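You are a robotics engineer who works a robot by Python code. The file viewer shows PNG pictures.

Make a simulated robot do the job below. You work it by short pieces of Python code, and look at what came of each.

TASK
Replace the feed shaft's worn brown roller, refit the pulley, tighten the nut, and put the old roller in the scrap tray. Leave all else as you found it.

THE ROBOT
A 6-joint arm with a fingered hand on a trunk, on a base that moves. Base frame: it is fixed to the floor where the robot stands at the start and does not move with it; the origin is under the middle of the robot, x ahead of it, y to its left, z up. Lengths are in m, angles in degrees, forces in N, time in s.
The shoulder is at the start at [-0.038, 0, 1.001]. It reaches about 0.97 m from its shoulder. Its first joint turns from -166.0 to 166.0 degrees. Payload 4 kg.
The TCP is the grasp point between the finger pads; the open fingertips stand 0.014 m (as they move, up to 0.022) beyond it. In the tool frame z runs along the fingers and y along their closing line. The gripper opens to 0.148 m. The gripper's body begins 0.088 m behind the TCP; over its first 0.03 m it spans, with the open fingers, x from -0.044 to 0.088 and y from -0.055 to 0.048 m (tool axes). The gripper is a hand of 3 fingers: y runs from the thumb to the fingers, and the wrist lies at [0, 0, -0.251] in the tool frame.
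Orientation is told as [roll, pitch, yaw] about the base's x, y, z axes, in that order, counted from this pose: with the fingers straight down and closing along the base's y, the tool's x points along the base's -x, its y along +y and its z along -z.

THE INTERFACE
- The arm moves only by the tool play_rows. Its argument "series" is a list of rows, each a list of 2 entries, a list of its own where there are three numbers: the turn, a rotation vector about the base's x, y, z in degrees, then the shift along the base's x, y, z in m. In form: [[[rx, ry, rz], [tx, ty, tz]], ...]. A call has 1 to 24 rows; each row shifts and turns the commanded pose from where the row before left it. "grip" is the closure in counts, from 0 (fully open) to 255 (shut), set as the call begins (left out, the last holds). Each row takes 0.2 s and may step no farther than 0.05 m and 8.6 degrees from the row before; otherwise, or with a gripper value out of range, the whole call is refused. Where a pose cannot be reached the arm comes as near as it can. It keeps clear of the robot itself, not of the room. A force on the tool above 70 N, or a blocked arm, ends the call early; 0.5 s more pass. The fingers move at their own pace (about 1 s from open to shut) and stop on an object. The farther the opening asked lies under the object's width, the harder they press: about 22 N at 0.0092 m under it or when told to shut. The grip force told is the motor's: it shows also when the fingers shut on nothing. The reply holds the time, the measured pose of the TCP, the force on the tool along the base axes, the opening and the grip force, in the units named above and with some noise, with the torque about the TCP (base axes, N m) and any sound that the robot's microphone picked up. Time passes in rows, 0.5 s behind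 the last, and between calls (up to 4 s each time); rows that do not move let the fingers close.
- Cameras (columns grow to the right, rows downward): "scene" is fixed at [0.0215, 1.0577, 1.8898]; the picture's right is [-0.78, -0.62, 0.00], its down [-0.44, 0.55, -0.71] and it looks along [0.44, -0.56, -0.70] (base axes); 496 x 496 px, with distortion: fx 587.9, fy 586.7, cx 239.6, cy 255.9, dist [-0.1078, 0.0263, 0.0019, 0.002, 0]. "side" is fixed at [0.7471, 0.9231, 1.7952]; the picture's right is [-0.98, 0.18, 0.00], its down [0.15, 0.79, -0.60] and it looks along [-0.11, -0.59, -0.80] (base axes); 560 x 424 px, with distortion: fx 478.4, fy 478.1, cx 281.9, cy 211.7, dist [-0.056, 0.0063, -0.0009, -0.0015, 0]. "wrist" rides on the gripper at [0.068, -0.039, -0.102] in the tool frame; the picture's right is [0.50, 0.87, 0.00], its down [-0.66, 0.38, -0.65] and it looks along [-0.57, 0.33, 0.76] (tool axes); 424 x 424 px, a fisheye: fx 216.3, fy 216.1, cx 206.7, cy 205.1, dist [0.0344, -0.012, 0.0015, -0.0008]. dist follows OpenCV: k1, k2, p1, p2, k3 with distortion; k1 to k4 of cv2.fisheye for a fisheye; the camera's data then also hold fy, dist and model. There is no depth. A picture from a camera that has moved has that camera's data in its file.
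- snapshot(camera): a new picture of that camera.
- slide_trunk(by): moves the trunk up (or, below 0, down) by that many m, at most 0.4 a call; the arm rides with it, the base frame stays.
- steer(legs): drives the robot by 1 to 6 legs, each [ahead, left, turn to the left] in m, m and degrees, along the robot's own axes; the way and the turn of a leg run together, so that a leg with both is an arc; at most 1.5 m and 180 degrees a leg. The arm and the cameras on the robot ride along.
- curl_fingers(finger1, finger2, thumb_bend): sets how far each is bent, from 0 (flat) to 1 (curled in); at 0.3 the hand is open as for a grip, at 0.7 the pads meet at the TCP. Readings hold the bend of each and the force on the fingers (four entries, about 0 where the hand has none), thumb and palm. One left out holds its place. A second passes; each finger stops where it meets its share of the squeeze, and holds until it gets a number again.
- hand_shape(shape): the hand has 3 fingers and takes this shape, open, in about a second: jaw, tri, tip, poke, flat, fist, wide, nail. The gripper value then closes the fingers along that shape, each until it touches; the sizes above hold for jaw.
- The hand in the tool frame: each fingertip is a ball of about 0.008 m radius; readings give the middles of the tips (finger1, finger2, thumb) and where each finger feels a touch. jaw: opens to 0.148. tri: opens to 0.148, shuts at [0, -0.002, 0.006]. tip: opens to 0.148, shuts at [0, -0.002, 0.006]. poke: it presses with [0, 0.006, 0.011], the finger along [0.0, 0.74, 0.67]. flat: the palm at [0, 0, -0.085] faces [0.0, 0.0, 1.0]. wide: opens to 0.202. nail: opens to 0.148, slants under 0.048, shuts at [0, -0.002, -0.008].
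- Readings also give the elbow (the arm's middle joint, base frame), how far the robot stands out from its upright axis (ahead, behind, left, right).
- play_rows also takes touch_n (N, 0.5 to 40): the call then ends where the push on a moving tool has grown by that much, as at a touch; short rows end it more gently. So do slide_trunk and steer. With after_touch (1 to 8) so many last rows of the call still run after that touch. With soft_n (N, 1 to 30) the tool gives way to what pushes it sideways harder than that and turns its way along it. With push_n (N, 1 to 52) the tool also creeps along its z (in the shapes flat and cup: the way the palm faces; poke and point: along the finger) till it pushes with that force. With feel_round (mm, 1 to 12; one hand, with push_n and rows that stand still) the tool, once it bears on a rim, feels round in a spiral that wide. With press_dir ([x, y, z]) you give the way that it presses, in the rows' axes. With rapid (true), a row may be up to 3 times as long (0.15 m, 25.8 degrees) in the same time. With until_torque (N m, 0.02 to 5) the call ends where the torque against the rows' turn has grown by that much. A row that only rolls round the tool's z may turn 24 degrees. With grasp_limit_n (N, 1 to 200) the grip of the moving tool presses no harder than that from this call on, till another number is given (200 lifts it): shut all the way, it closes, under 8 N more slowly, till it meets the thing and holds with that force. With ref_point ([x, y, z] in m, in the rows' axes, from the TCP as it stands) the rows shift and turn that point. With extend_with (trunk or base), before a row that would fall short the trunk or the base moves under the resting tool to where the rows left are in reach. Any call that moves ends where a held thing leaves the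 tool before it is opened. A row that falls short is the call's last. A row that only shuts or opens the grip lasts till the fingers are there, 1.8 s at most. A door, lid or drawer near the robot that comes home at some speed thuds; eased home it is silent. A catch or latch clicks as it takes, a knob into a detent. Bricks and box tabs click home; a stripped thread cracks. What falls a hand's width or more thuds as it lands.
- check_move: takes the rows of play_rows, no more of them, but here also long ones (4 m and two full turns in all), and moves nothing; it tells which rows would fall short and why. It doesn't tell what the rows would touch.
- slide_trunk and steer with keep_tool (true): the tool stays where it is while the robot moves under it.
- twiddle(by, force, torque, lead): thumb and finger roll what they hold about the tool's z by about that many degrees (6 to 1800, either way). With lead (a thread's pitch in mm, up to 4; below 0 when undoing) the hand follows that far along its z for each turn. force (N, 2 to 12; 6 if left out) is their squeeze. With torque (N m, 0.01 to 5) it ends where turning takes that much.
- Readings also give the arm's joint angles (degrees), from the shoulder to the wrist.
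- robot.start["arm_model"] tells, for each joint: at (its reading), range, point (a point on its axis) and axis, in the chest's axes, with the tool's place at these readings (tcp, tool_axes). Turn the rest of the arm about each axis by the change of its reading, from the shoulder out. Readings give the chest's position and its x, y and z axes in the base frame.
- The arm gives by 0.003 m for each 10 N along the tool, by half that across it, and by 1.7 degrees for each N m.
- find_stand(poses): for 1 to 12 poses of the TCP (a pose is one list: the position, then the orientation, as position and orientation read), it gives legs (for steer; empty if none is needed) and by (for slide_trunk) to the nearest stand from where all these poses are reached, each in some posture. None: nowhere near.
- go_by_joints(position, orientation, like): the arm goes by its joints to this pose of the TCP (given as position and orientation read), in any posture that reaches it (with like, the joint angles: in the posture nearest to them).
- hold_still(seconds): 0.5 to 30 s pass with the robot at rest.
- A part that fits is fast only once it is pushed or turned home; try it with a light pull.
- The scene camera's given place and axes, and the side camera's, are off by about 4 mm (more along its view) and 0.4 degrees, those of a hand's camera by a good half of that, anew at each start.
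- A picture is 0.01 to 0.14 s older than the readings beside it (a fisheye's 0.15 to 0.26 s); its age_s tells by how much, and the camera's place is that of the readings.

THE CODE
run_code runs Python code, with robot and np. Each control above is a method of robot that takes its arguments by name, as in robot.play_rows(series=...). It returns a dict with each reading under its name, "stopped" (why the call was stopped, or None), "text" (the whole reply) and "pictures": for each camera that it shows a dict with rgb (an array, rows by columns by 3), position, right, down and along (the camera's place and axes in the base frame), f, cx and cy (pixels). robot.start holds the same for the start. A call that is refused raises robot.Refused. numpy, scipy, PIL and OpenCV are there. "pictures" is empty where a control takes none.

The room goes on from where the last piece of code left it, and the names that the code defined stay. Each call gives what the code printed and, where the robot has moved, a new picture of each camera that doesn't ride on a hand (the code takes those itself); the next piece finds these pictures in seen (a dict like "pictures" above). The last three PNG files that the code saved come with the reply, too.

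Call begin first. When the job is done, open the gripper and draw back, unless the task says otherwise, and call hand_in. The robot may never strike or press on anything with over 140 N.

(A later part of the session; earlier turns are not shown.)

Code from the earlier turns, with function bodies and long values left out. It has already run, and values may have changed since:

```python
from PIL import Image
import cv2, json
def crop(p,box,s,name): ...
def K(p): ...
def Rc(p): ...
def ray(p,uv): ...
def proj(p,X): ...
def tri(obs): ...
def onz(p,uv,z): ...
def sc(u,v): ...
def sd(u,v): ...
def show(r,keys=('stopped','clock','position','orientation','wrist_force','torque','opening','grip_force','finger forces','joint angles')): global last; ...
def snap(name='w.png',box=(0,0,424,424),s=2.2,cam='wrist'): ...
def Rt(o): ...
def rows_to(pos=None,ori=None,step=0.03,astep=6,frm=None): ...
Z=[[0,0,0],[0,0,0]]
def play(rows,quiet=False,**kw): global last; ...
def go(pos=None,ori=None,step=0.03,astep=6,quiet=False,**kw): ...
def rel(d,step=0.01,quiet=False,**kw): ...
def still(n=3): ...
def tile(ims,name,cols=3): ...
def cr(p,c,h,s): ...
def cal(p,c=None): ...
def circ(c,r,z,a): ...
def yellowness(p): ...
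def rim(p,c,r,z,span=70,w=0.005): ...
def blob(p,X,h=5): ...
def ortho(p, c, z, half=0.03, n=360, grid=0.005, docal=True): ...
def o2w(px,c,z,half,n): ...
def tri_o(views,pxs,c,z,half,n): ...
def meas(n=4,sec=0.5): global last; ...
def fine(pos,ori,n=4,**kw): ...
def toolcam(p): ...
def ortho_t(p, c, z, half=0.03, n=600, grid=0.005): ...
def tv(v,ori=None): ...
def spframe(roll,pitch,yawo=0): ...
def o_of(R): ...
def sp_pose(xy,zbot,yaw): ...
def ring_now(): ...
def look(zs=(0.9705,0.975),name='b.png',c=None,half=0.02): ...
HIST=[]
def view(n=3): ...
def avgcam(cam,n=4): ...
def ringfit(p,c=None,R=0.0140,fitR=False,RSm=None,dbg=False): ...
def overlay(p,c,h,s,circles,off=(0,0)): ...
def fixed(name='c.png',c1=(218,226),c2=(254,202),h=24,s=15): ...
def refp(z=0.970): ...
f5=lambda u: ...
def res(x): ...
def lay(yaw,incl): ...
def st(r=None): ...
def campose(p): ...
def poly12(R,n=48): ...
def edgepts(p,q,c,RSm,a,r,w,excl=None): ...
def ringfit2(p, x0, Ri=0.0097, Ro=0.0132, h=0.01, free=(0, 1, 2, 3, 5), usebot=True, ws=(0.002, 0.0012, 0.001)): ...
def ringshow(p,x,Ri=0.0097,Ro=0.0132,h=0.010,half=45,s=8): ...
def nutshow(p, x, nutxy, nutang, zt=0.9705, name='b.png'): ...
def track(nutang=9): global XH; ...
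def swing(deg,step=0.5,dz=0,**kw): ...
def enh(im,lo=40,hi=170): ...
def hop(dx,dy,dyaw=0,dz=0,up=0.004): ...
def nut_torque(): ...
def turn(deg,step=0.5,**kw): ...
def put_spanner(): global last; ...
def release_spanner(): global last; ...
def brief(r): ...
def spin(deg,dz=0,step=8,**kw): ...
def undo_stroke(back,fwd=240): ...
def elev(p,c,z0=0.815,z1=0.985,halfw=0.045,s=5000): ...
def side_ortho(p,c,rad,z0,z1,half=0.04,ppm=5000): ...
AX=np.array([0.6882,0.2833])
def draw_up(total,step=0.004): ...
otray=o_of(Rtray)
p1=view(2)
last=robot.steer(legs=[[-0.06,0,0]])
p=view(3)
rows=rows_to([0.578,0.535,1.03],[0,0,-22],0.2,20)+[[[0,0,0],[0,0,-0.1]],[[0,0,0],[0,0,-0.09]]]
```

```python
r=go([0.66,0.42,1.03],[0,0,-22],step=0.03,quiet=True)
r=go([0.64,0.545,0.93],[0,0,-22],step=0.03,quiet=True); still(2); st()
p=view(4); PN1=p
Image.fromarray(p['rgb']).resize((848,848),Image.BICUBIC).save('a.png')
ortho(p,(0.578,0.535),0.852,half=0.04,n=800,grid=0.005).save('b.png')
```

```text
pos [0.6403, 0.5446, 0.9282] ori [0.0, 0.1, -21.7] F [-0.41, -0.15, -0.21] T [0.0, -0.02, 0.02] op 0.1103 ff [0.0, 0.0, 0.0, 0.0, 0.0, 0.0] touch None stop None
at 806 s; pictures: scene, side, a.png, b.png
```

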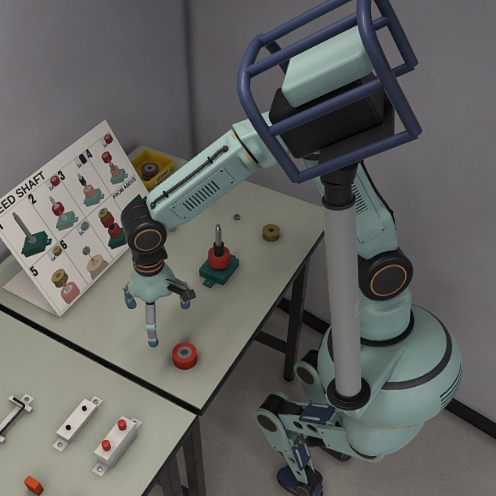

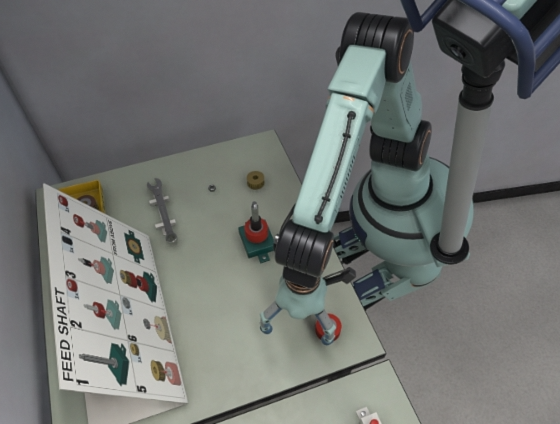

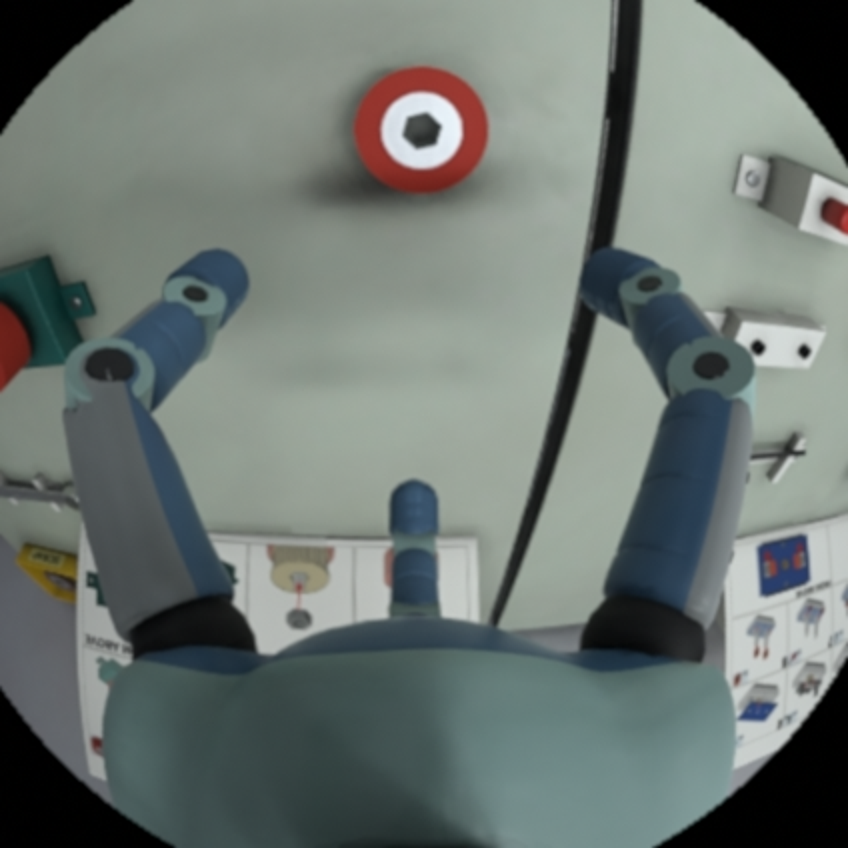

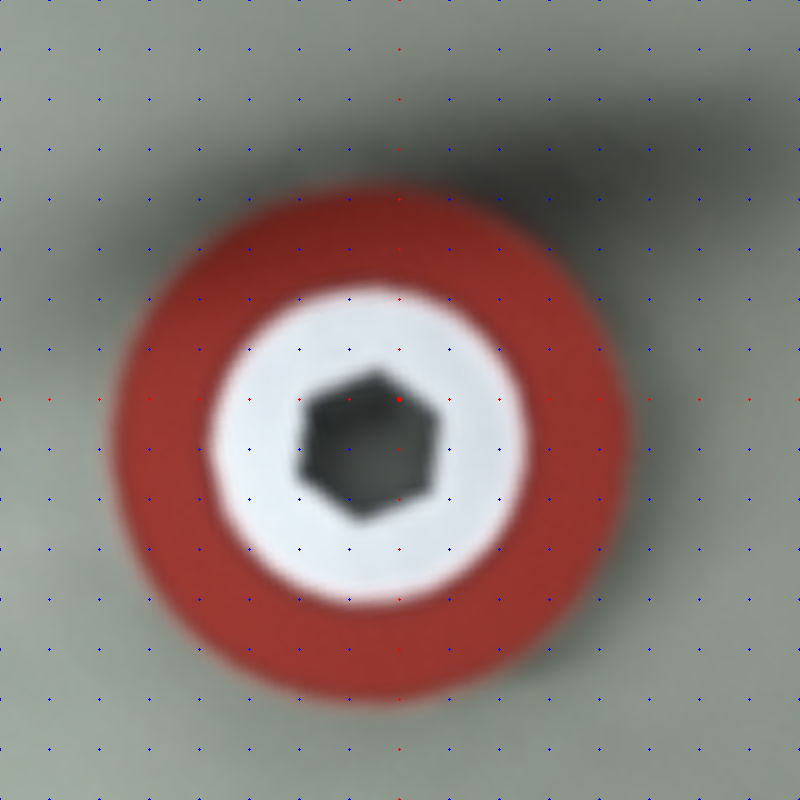

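```python
def hexfit(im,half,c0=None,rmin=0.004,rmax=0.011,dark=True,ch=None):
    # im ortho image (no grid); returns centre offset (up,right) in m, corner angle from 'up' CCW in image (deg mod 60), apothem
    a=np.asarray(im).astype(np.float32); g=a.mean(2) if ch is None else a[...,ch]; n=g.shape[0]; s=2*half/n
    g=cv2.GaussianBlur(g,(0,0),1.5)
    c=np.array([n/2-.5,n/2-.5]) if c0 is None else np.array(c0,float)
    from scipy.optimize import least_squares
    for it in range(3):
        th=np.radians(np.arange(0,360,3)); rr=np.arange(rmin,rmax,s/2)/s
        U=(c[0]-np.outer(np.sin(th),rr)).astype(np.float32); V=(c[1]-np.outer(np.cos(th),rr)).astype(np.float32)
        P=cv2.remap(g,U,V,cv2.INTER_LINEAR); D=np.gradient(P,axis=1)*(1 if dark else -1)
        k=D.argmax(1); pu=c[0]-np.sin(th)*rr[k]; pv=c[1]-np.cos(th)*rr[k]
        def res(x):
            du=-(pu-x[0]); dv=-(pv-x[1]); an=np.arctan2(du,dv); r=np.hypot(du,dv)
            ph=(an-x[2])%(np.pi/3)-np.pi/6
            return r*np.cos(ph)-x[3]
        best=min((least_squares(res,[c[0],c[1],np.radians(a0),0.0066/s],loss='soft_l1',f_scale=1.0) for a0 in (0,15,30,45)),key=lambda o:o.cost)
        c=best.x[:2]
    x=best.x
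    return np.array([-(x[1]-(n/2-.5))*s,(x[0]-(n/2-.5))*s]),(np.degrees(x[2])+30)%60-30,x[3]*s,np.sqrt(np.mean(res(x)**2))*s
im=ortho(PN1,(0.5735,0.538),0.852,half=0.02,n=400,grid=0)
print(hexfit(im,0.02))
r=go([0.5735,0.538,0.90],[0,0,-36],step=0.02,quiet=True); still(2); st()
p=view(4); PN2=p
im=ortho(p,(0.5735,0.538),0.852,half=0.02,n=400,grid=0); print(hexfit(im,0.02))
def tri2(p1,X1,p2,X2):
    # rays from cameras through ortho points
    A=[];b=[]
    for q,X in ((p1,X1),(p2,X2)):
        o=np.array(cal(q)['position']); d=np.array(X)-o; d/=np.linalg.norm(d); M=np.eye(3)-np.outer(d,d); A.append(M); b.append(M@o)
    return np.linalg.lstsq(np.vstack(A),np.hstack(b),rcond=None)[0]
o1=hexfit(ortho(PN1,(0.5735,0.538),0.852,half=0.02,n=400,grid=0),0.02)[0]; o2=hexfit(im,0.02)[0]
print(tri2(PN1,[0.5735+o1[0],0.538-o1[1],0.852],PN2,[0.5735+o2[0],0.538-o2[1],0.852]))
Image.fromarray(p['rgb']).resize((848,848),Image.BICUBIC).save('a.png')
ortho(p,(0.5735,0.538),0.852,half=0.04,n=800,grid=0.005).save('b.png')
```

```text
(array([-0.0001, -0.0001]), np.float64(-7.029534927283095), np.float64(0.006692583094064631), np.float64(0.00018962152656042076))
pos [0.5738, 0.539, 0.9018] ori [0.1, -0.2, -35.8] F [0.25, 0.17, 0.1] T [0.03, 0.01, 0.01] op 0.1103 ff [0.0, 0.0, 0.0, 0.0, 0.0, 0.1] touch None stop None
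(array([-0.0012,  0.0008]), np.float64(-6.627207726467038), np.float64(0.006950588961939614), np.float64(0.00025954817164115383))
[0.5734 0.5376 0.8501]
at 808 s; pictures: scene, side, a.png, b.png
```

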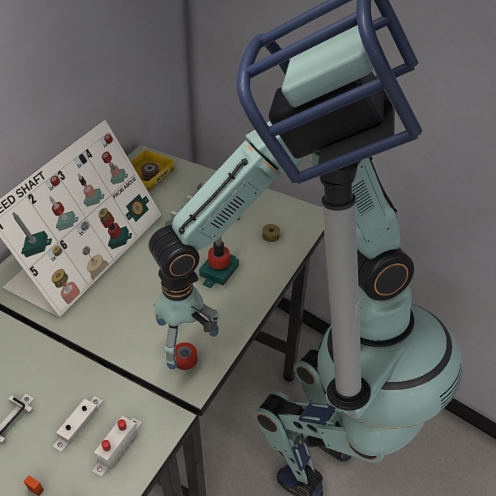

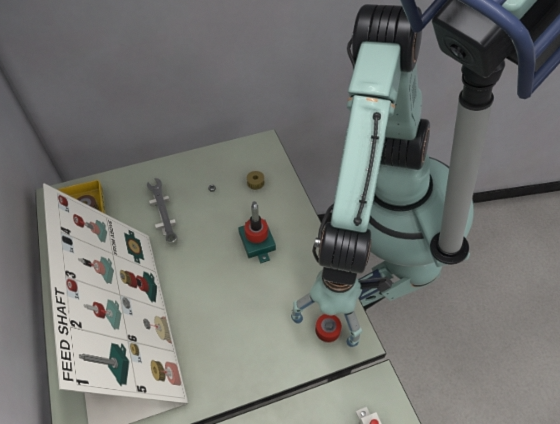

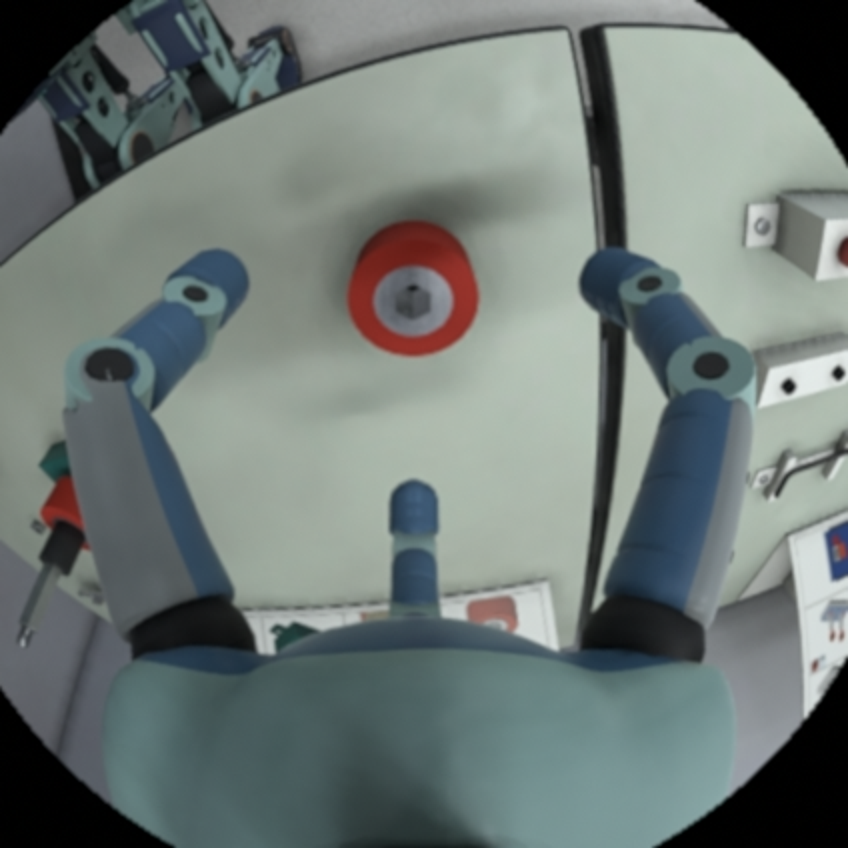

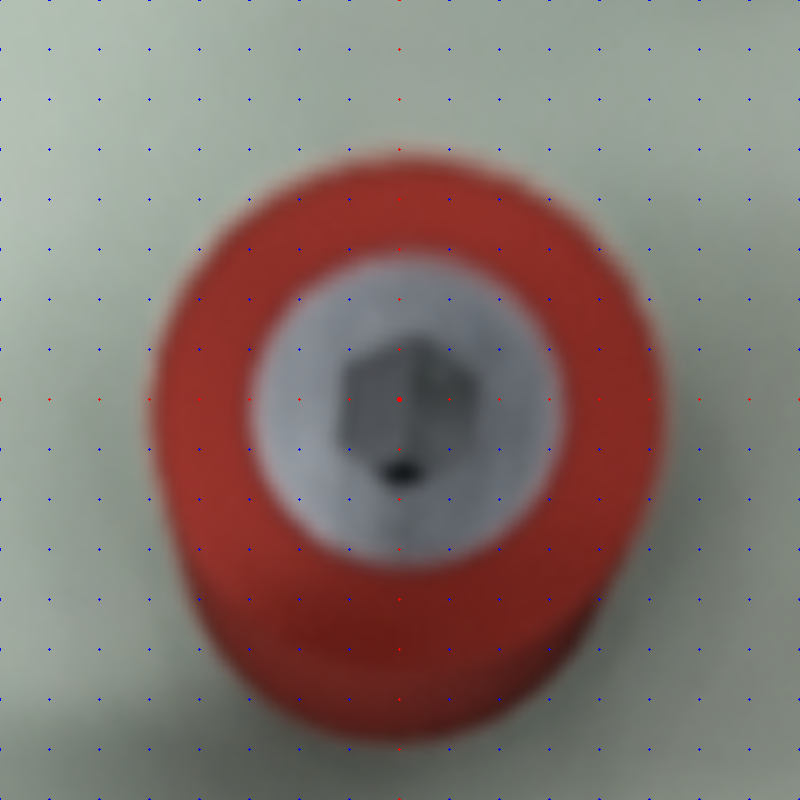

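```python
play([Z]*3,grip=125,quiet=True)
r=go([0.5732,0.5372,0.865],[0,0,-36.8],step=0.015,quiet=True); still(2); st()
r=go([0.5732,0.5372,0.8435],[0,0,-36.8],step=0.005,quiet=True,touch_n=5); still(2); st()
p=view(3)
im=ortho_t(p,(0,0),-0.007,half=0.04,n=800,grid=0.005); im.save('b.png')
print(hexfit(ortho_t(p,(0,0),-0.007,half=0.02,n=400,grid=0),0.02))
```

```text
pos [0.5735, 0.5365, 0.865] ori [0.2, 0.4, -36.7] F [-0.11, -0.23, -0.46] T [0.03, 0.01, 0.03] op 0.0754 ff [0.0, 0.0, 0.0, 0.0, 0.1, 0.1] touch None stop None
pos [0.5727, 0.537, 0.8429] ori [-0.5, 0.0, -36.8] F [0.01, 0.08, -0.07] T [0.03, 0.01, 0.03] op 0.0754 ff [0.0, 0.0, 0.1, 0.0, 0.0, 0.0] touch None stop None
(array([0.0026, 0.0006]), np.float64(-29.6276868701039), np.float64(0.006873226075407951), np.float64(0.0005117821837108076))
at 813 s; pictures: scene, side, b.png
```

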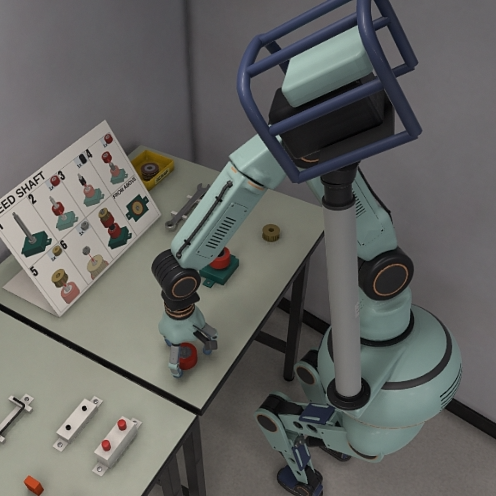

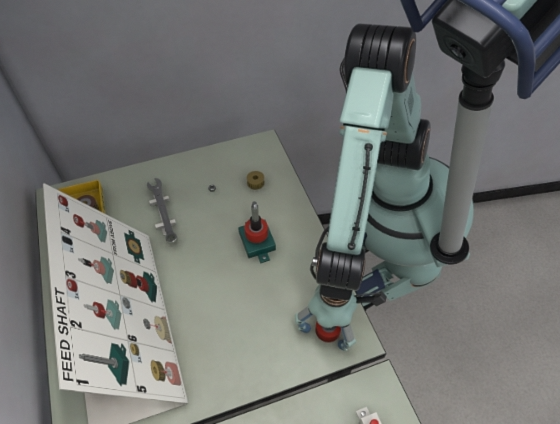

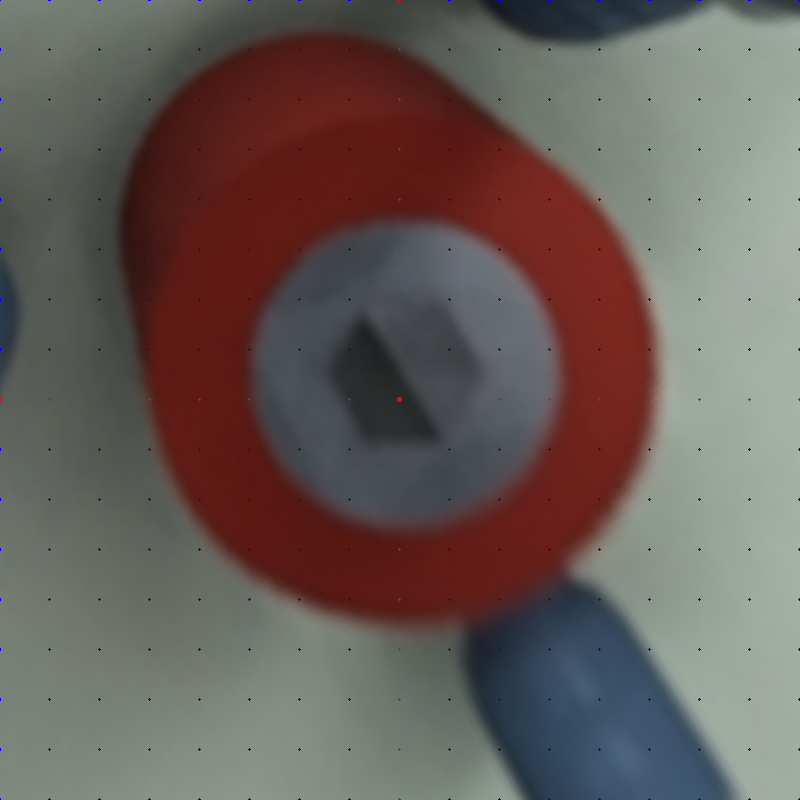

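```python
r=rel(tv([0.002,0.0007,0]),step=0.003,quiet=True); still(2); st()
play([Z]*8,grip=255,grasp_limit_n=10,quiet=True); st(); print(last['fingertips'])
p=view(3); PA=p
r=rel([0,0,0.03],step=0.006,quiet=True); still(3); st()
p=view(4); PB=p
tile([ortho_t(PA,(0,0),-0.007,half=0.03,n=600,grid=0.005),ortho_t(PB,(0,0),-0.007,half=0.03,n=600,grid=0.005)],'b.png',2)
for q in (PA,PB): print(hexfit(ortho_t(q,(0,0),-0.007,half=0.02,n=400,grid=0),0.02))
```

```text
pos [0.5706, 0.5376, 0.8428] ori [-0.5, 0.0, -36.8] F [-0.2, -0.02, 0.12] T [0.01, 0.0, 0.01] op 0.0754 ff [0.0, 0.0, 0.0, 0.0, 0.0, 0.0] touch None stop None
pos [0.5706, 0.5376, 0.8425] ori [-0.5, 0.0, -36.8] F [-0.11, -0.15, 0.04] T [-0.01, 0.02, 0.02] op 0.0482 ff [8.5, 8.7, 0.0, 0.1, 9.0, 0.0] touch [[0.0219, 0.0141, 0.0065], [-0.0252, 0.016, 0.0045], [-0.0006, -0.0254, 0.0064]] stop None
[[0.027, 0.0146, 0.0068], [-0.0298, 0.0186, 0.0048], [-0.0005, -0.0304, 0.0056]]
pos [0.572, 0.5392, 0.8722] ori [-0.5, 0.0, -36.8] F [-0.06, -0.08, -0.95] T [0.01, -0.02, -0.04] op 0.0479 ff [8.2, 8.6, 0.0, 0.0, 9.7, 0.0] touch [[0.0218, 0.013, 0.0063], [-0.0252, 0.0151, 0.0058], [-0.0011, -0.0248, 0.0062]] stop None
(array([0.0003, 0.0006]), np.float64(-29.16365576953038), np.float64(0.006886697880870834), np.float64(0.00024929322085833416))
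(array([0.0002, 0.0005]), np.float64(-29.153957942100426), np.float64(0.006909328627934858), np.float64(0.00017357545706780855))
at 819 s; pictures: scene, side, b.png
```

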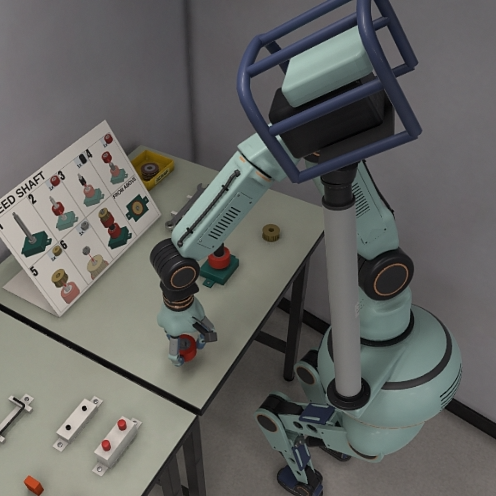

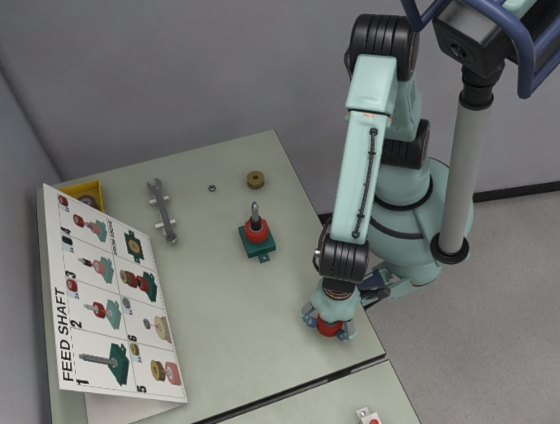

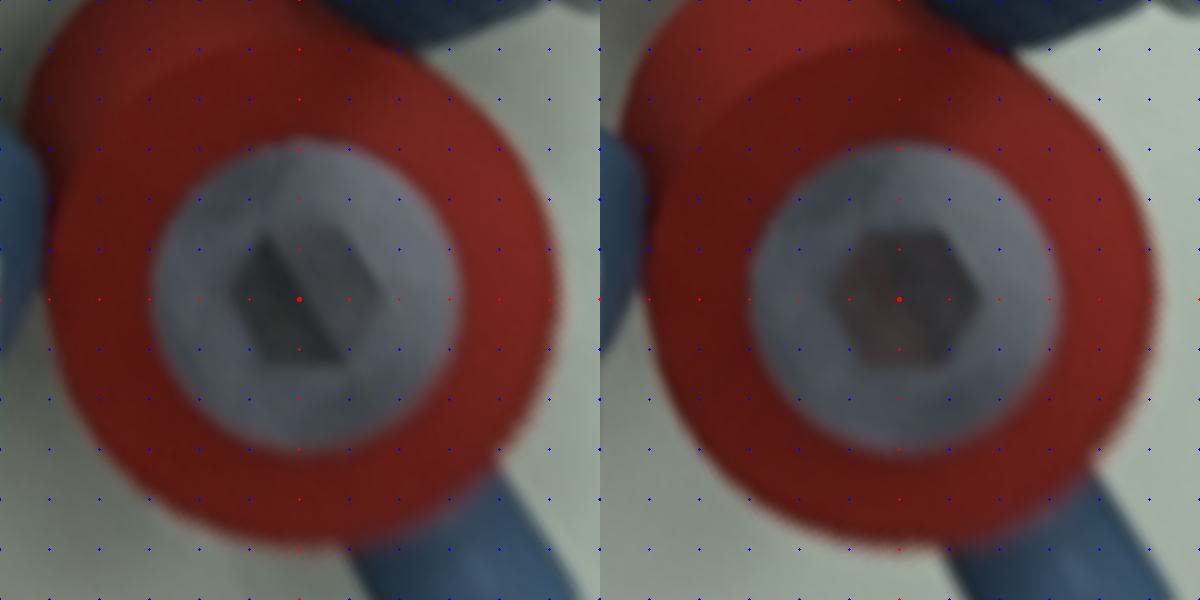

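```python
r=go([0.572,0.539,1.03],[0,0,-36.8],step=0.025,quiet=True)
r=go([0.689,0.2835,1.03],[0,0,-22.6],step=0.025,quiet=True)
r=go([0.689,0.2835,1.012],[0,0,-22.6],step=0.006,quiet=True,touch_n=3); still(3); st()
p=view(4); PC=p
print(hexfit(ortho_t(p,(0,0),-0.007,half=0.02,n=400,grid=0),0.02))
for i,q in list(enumerate(HIST))[-24:]:
    print(i,np.round(q['position'],4),[k for k in q.keys() if k not in ('rgb',)][-3:] if i==len(HIST)-1 else '')
Image.fromarray(p['rgb']).resize((848,848),Image.BICUBIC).save('a.png')
fixed()
```

```text
pos [0.6905, 0.2852, 1.011] ori [-0.1, -0.2, -22.6] F [-0.1, 0.18, -0.88] T [-0.02, 0.01, -0.01] op 0.048 ff [8.3, 9.2, 0.0, 0.1, 9.3, 0.0] touch [[0.0221, 0.0132, 0.0056], [-0.0263, 0.0154, 0.0064], [-0.0009, -0.0253, 0.0064]] stop None
(array([0.0001, 0.0005]), np.float64(29.113048067849718), np.float64(0.00681998385407124), np.float64(0.00017349828511062132))
100 [0.7102 0.0592 0.9409] 
101 [0.687  0.2816 1.1119] 
102 [0.6218 0.2428 1.1014] 
103 [0.8281 0.3502 1.0316] 
104 [0.6095 0.2703 1.063 ] 
105 [0.6099 0.2706 1.0626] 
106 [0.6117 0.272  1.1027] 
107 [0.5872 0.0894 0.9413] 
108 [0.5862 0.0876 0.9922] 
109 [0.6117 0.2695 1.0932] 
110 [0.6118 0.2724 1.0384] 
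111 [0.6125 0.2738 1.1062] 
112 [0.9118 0.1053 1.0826] 
113 [1.0035 0.0978 1.0173] 
114 [1.0086 0.0965 0.9404] 
115 [1.0085 0.0965 0.9401] 
116 [0.9708 0.0982 1.051 ] 
117 [0.5972 0.2796 1.1335] 
118 [0.5614 0.5326 1.0322] 
119 [0.4958 0.5452 1.0053] 
120 [0.4946 0.5463 0.947 ] 
121 [0.4931 0.5478 0.9471] 
122 [0.4935 0.5485 0.9767] 
123 [0.6116 0.2722 1.1135] ['tcp', 'ori', 'all']
at 826 s; pictures: scene, side, a.png, c.png
```

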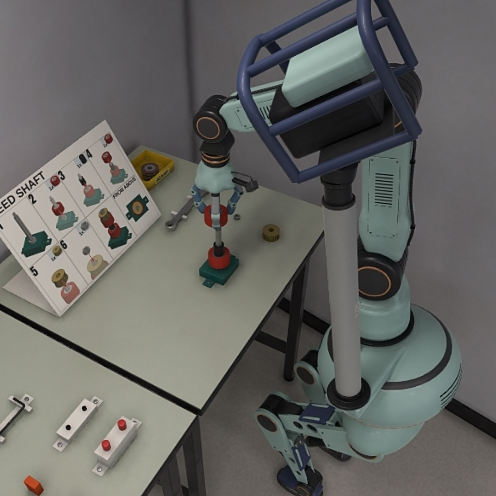

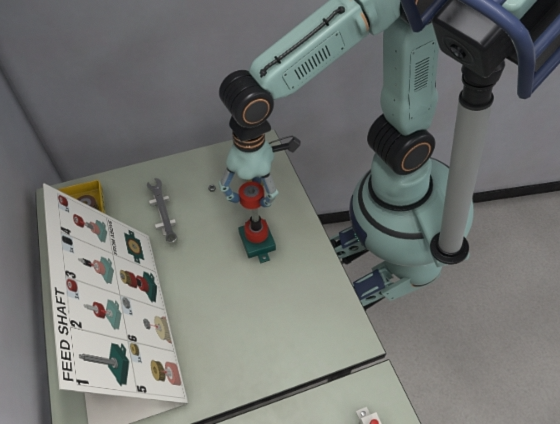

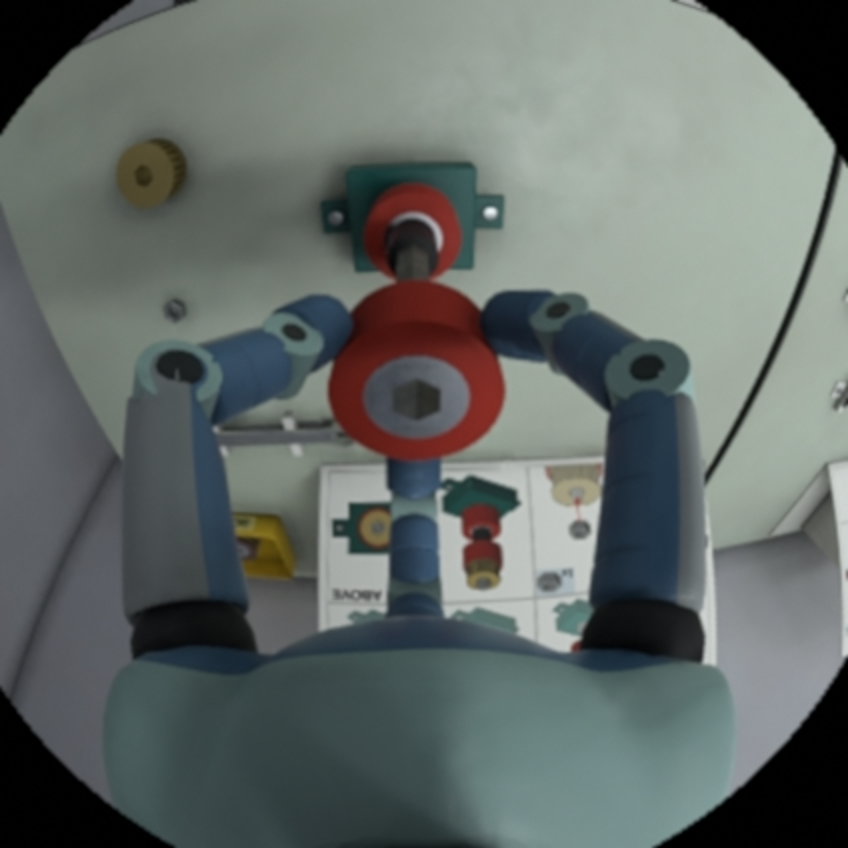

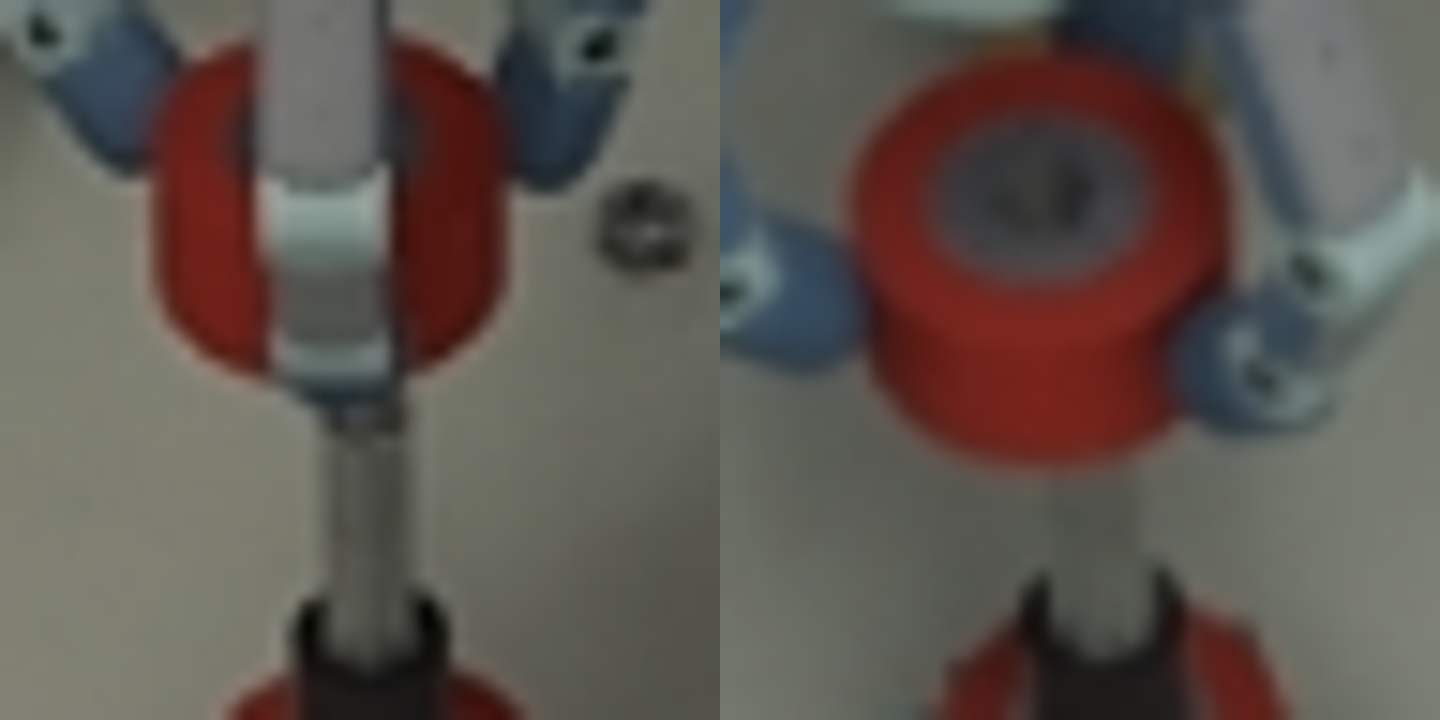

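```python
r=go([0.689,0.2832,1.003],[0,0,-22.3],step=0.004,quiet=True,touch_n=3); still(3); st()
p=view(4); PC=p
for i in (110,111):
    q=HIST[i]; print(i,q['tcp'],q['ori'],hexfit(ortho_t(q,(0,0),-0.006,half=0.02,n=400,grid=0),0.02))
print(hexfit(ortho_t(p,(0,0),-0.007,half=0.02,n=400,grid=0),0.02))
tile([ortho_t(HIST[111],(0,0),0.123,half=0.06,n=600,grid=0.01),ortho_t(p,(0,0),0.123,half=0.06,n=600,grid=0.01)],'b.png',2)
tile([ortho_t(HIST[111],(0,0),-0.006,half=0.05,n=600,grid=0.005),ortho_t(p,(0,0),-0.007,half=0.05,n=600,grid=0.005)],'a.png',2)
fixed()
```

```text
pos [0.6891, 0.2822, 1.0028] ori [-0.1, -0.2, -22.6] F [0.33, -0.19, -1.27] T [0.0, 0.01, 0.0] op 0.048 ff [8.3, 9.2, 0.0, 0.0, 9.3, 0.0] touch [[0.0224, 0.0125, 0.0065], [-0.0258, 0.0148, 0.0059], [-0.0005, -0.0248, 0.0063]] stop None
110 [0.6899 0.2835 0.9356] [  0.    0.2 -22.1] (array([ 0.0018, -0.0011]), np.float64(29.047320374870495), np.float64(0.007585835838212773), np.float64(0.001349927742620066))
111 [0.6904 0.2853 1.0029] [  0.    0.2 -22.1] (array([ 0.0023, -0.0011]), np.float64(-28.397680311713493), np.float64(0.006930581848492471), np.float64(0.00016666580868920174))
(array([0.0001, 0.0005]), np.float64(29.051922347665062), np.float64(0.0068492503691941296), np.float64(0.00017824823848305312))
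at 828 s; pictures: scene, side, b.png, a.png, c.png
```

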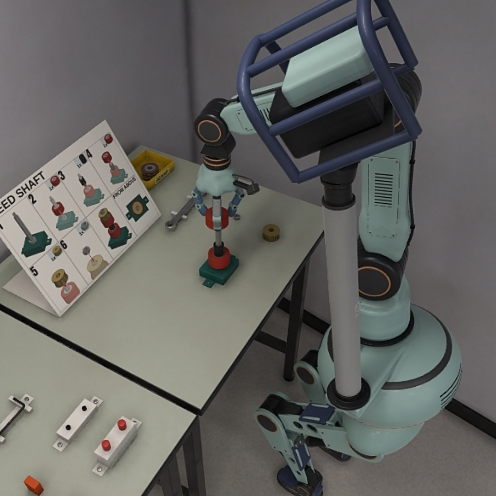

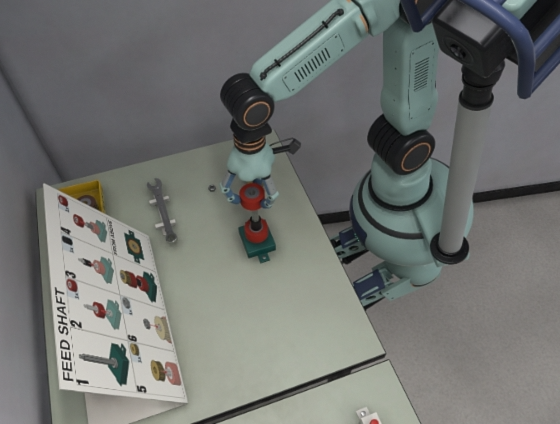

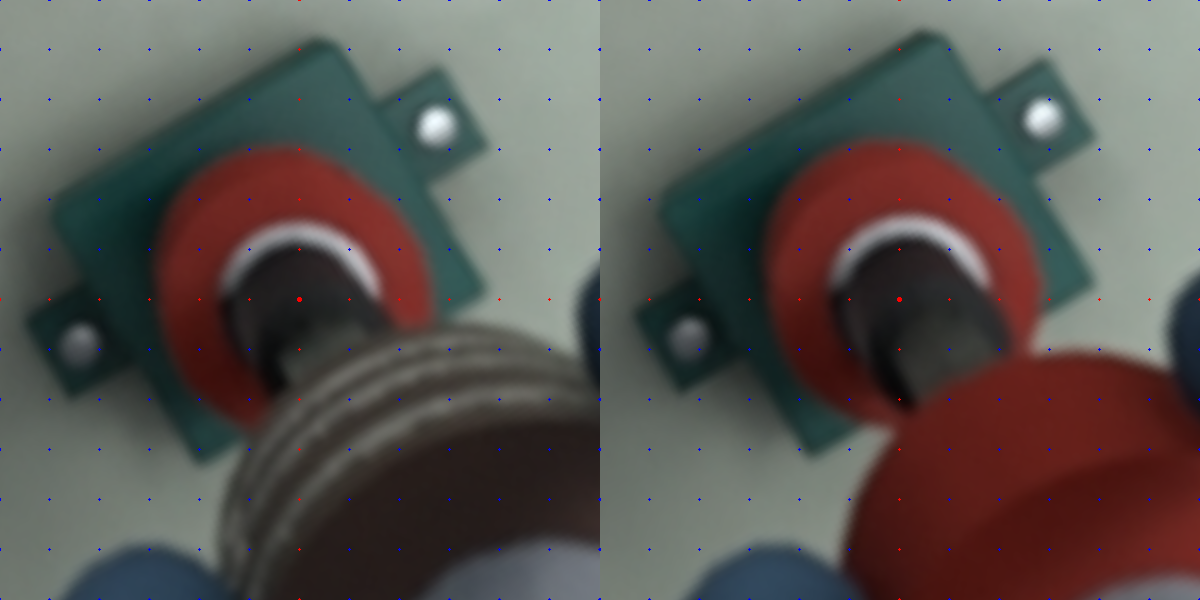

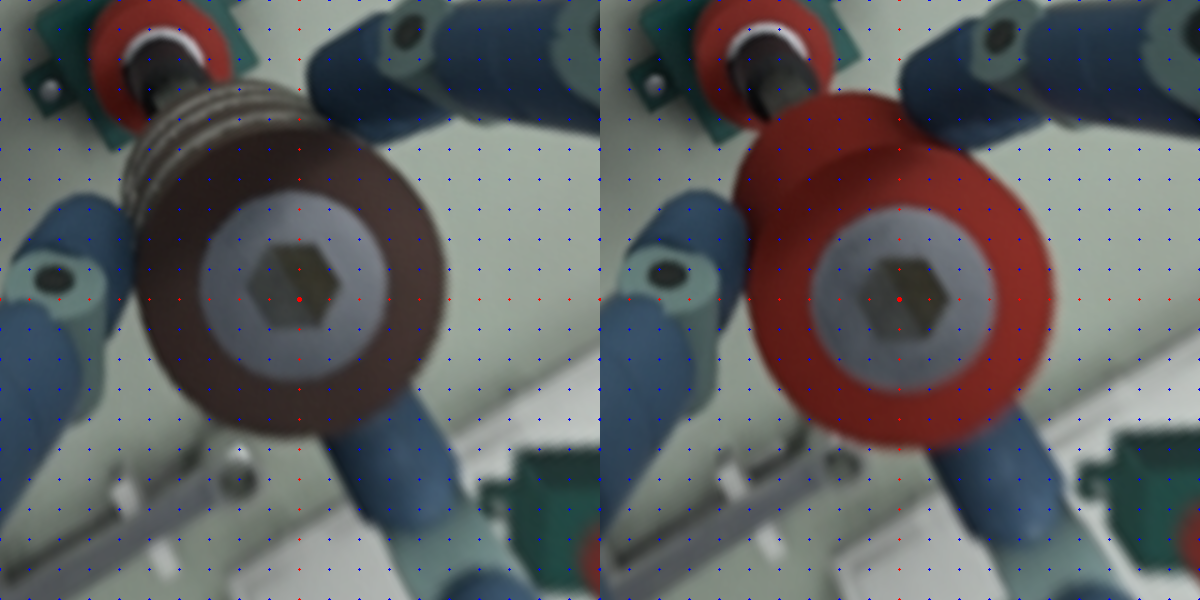

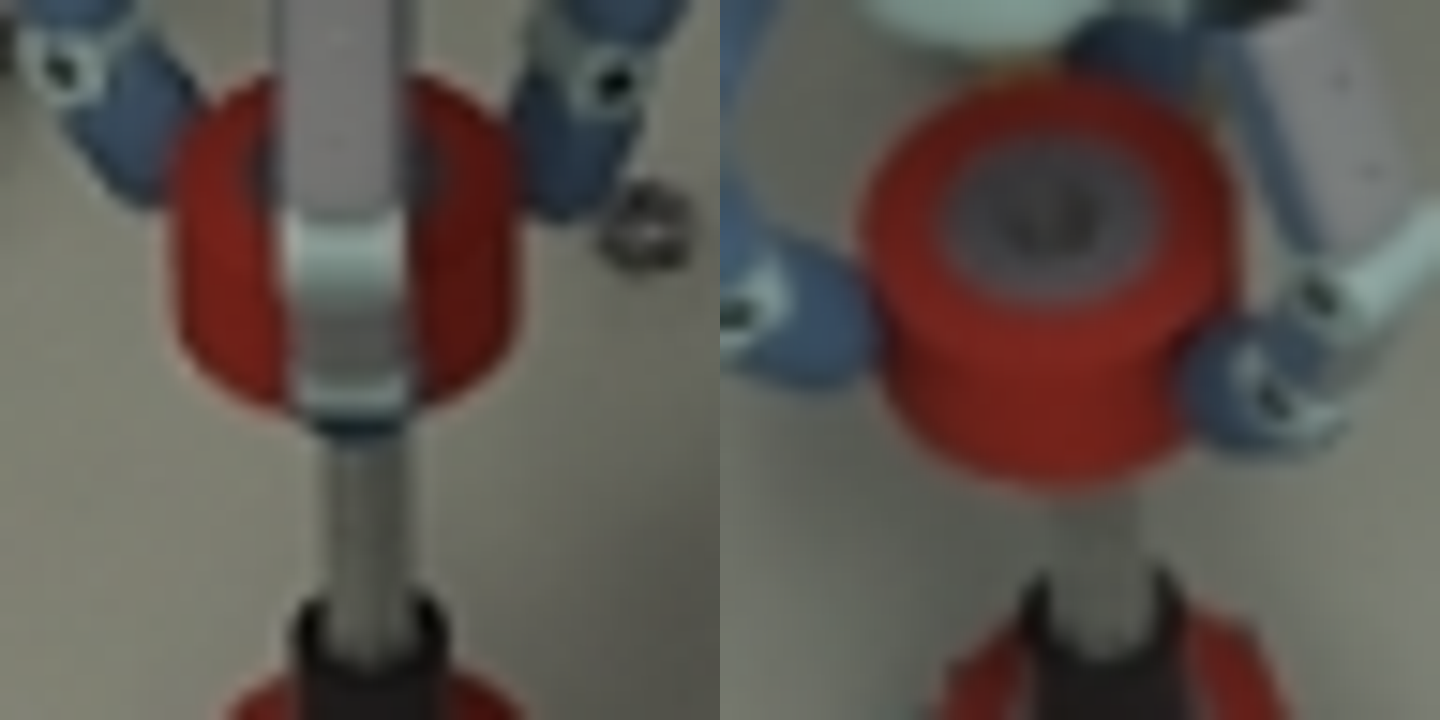

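```python
r=rel(tv([0.003,-0.0003,0])+np.array([0,0,-0.004]),step=0.003,quiet=True,touch_n=3); still(3); st()
p=view(4); PC=p
tile([ortho_t(HIST[111],(0,0),0.123,half=0.06,n=600,grid=0.01),ortho_t(p,(0,0),0.119,half=0.06,n=600,grid=0.01)],'b.png',2)
fixed(c1=(218,236),c2=(254,212),h=36,s=10)
```

```text
pos [0.6853, 0.2824, 0.9986] ori [-0.1, 0.1, -22.2] F [0.44, 0.04, -1.21] T [0.0, 0.01, 0.01] op 0.048 ff [8.4, 9.2, 0.1, 0.1, 9.3, 0.1] touch [[0.0226, 0.0127, 0.0053], [-0.0263, 0.0154, 0.0063], [-0.001, -0.0254, 0.0068]] stop None
at 829 s; pictures: scene, side, b.png, c.png
```

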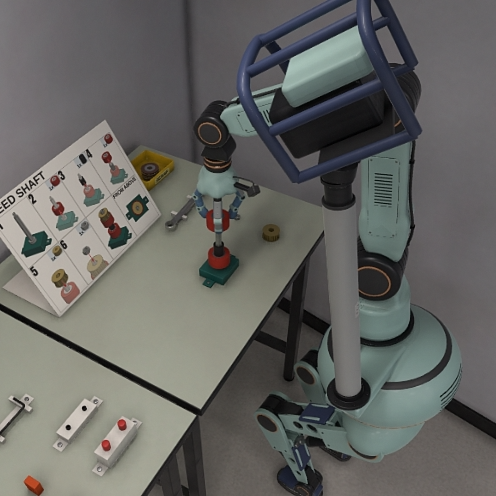

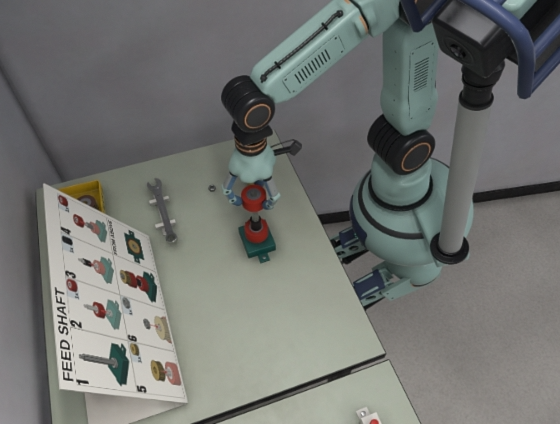

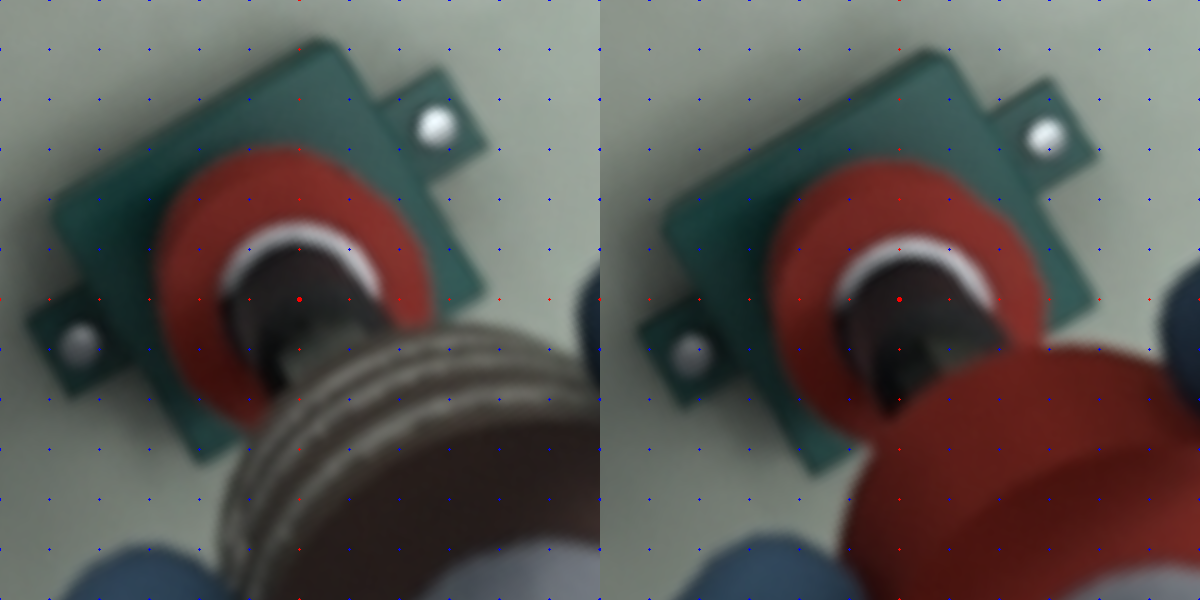

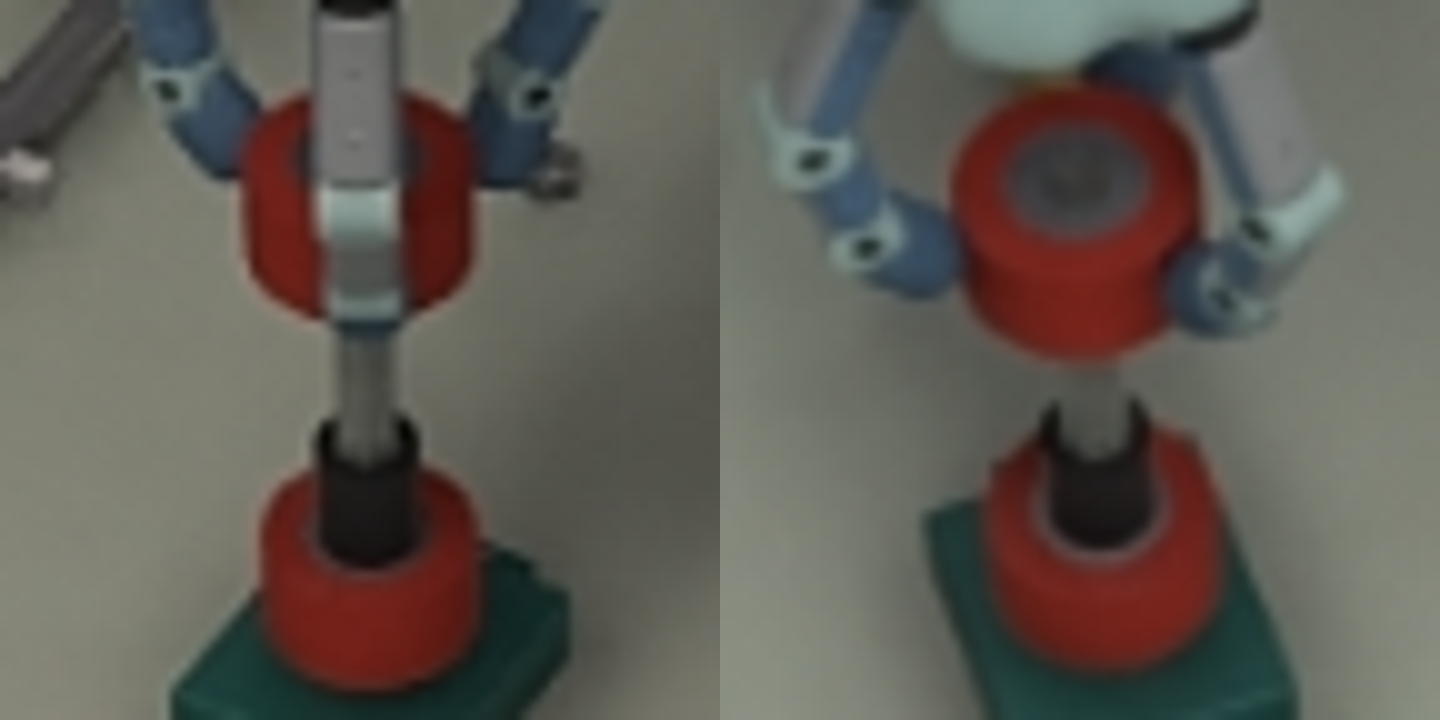

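```python
for k in range(6):
    r=rel([0,0,-0.004],step=0.002,quiet=True,touch_n=2.5); s=r['stopped']; still(3); st()
    if s or last.get('mean force',last['wrist_force'])[2]>0.5: break
p=view(4)
ortho_t(p,(0,0),-0.007,half=0.03,n=600,grid=0.005).save('b.png')
fixed(c1=(218,236),c2=(254,212),h=36,s=10)
```

```text
pos [0.6854, 0.2831, 0.9941] ori [-0.1, 0.1, -22.2] F [-0.35, -0.19, -0.87] T [-0.05, 0.02, -0.03] op 0.048 ff [8.3, 9.2, 0.0, 0.0, 9.3, 0.0] touch [[0.0215, 0.0135, 0.0062], [-0.0255, 0.0145, 0.0057], [-0.0014, -0.0245, 0.0061]] stop None
pos [0.6849, 0.2848, 0.9913] ori [-0.1, 0.1, -22.2] F [-0.13, 0.06, -1.02] T [0.03, 0.01, -0.01] op 0.048 ff [8.4, 9.2, 0.0, 0.1, 9.3, 0.0] touch [[0.0223, 0.0136, 0.0061], [-0.0256, 0.015, 0.0062], [-0.0013, -0.0248, 0.0047]] stop None
pos [0.6855, 0.2823, 0.987] ori [-0.1, 0.1, -22.2] F [-0.37, 0.07, -0.71] T [-0.01, 0.0, -0.03] op 0.048 ff [8.3, 9.1, 0.0, 0.1, 9.3, 0.1] touch [[0.0223, 0.0132, 0.0064], [-0.0254, 0.0148, 0.0059], [-0.0012, -0.0253, 0.0055]] stop None
pos [0.685, 0.2822, 0.9832] ori [-0.2, 0.2, -22.2] F [-0.01, -0.12, -1.19] T [-0.03, -0.01, -0.02] op 0.048 ff [8.1, 9.2, 0.0, 0.1, 8.7, 0.1] touch [[0.0214, 0.0129, 0.0066], [-0.0262, 0.0153, 0.0061], [-0.0009, -0.0247, 0.0054]] stop None
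pos [0.6847, 0.2821, 0.9794] ori [-0.2, 0.2, -22.2] F [0.15, 0.36, -0.85] T [0.0, 0.01, -0.01] op 0.048 ff [8.3, 9.2, 0.1, 0.0, 8.8, 0.0] touch [[0.0215, 0.0135, 0.0054], [-0.0257, 0.0147, 0.006], [-0.0012, -0.0249, 0.0056]] stop None
pos [0.6847, 0.2833, 0.9744] ori [-0.2, 0.2, -22.2] F [0.19, 0.31, -0.93] T [-0.02, -0.04, -0.02] op 0.048 ff [8.2, 9.2, 0.0, 0.0, 8.8, 0.0] touch [[0.022, 0.0128, 0.0063], [-0.0261, 0.0154, 0.0057], [-0.0004, -0.0245, 0.0059]] stop None
at 839 s; pictures: scene, side, b.png, c.png
```

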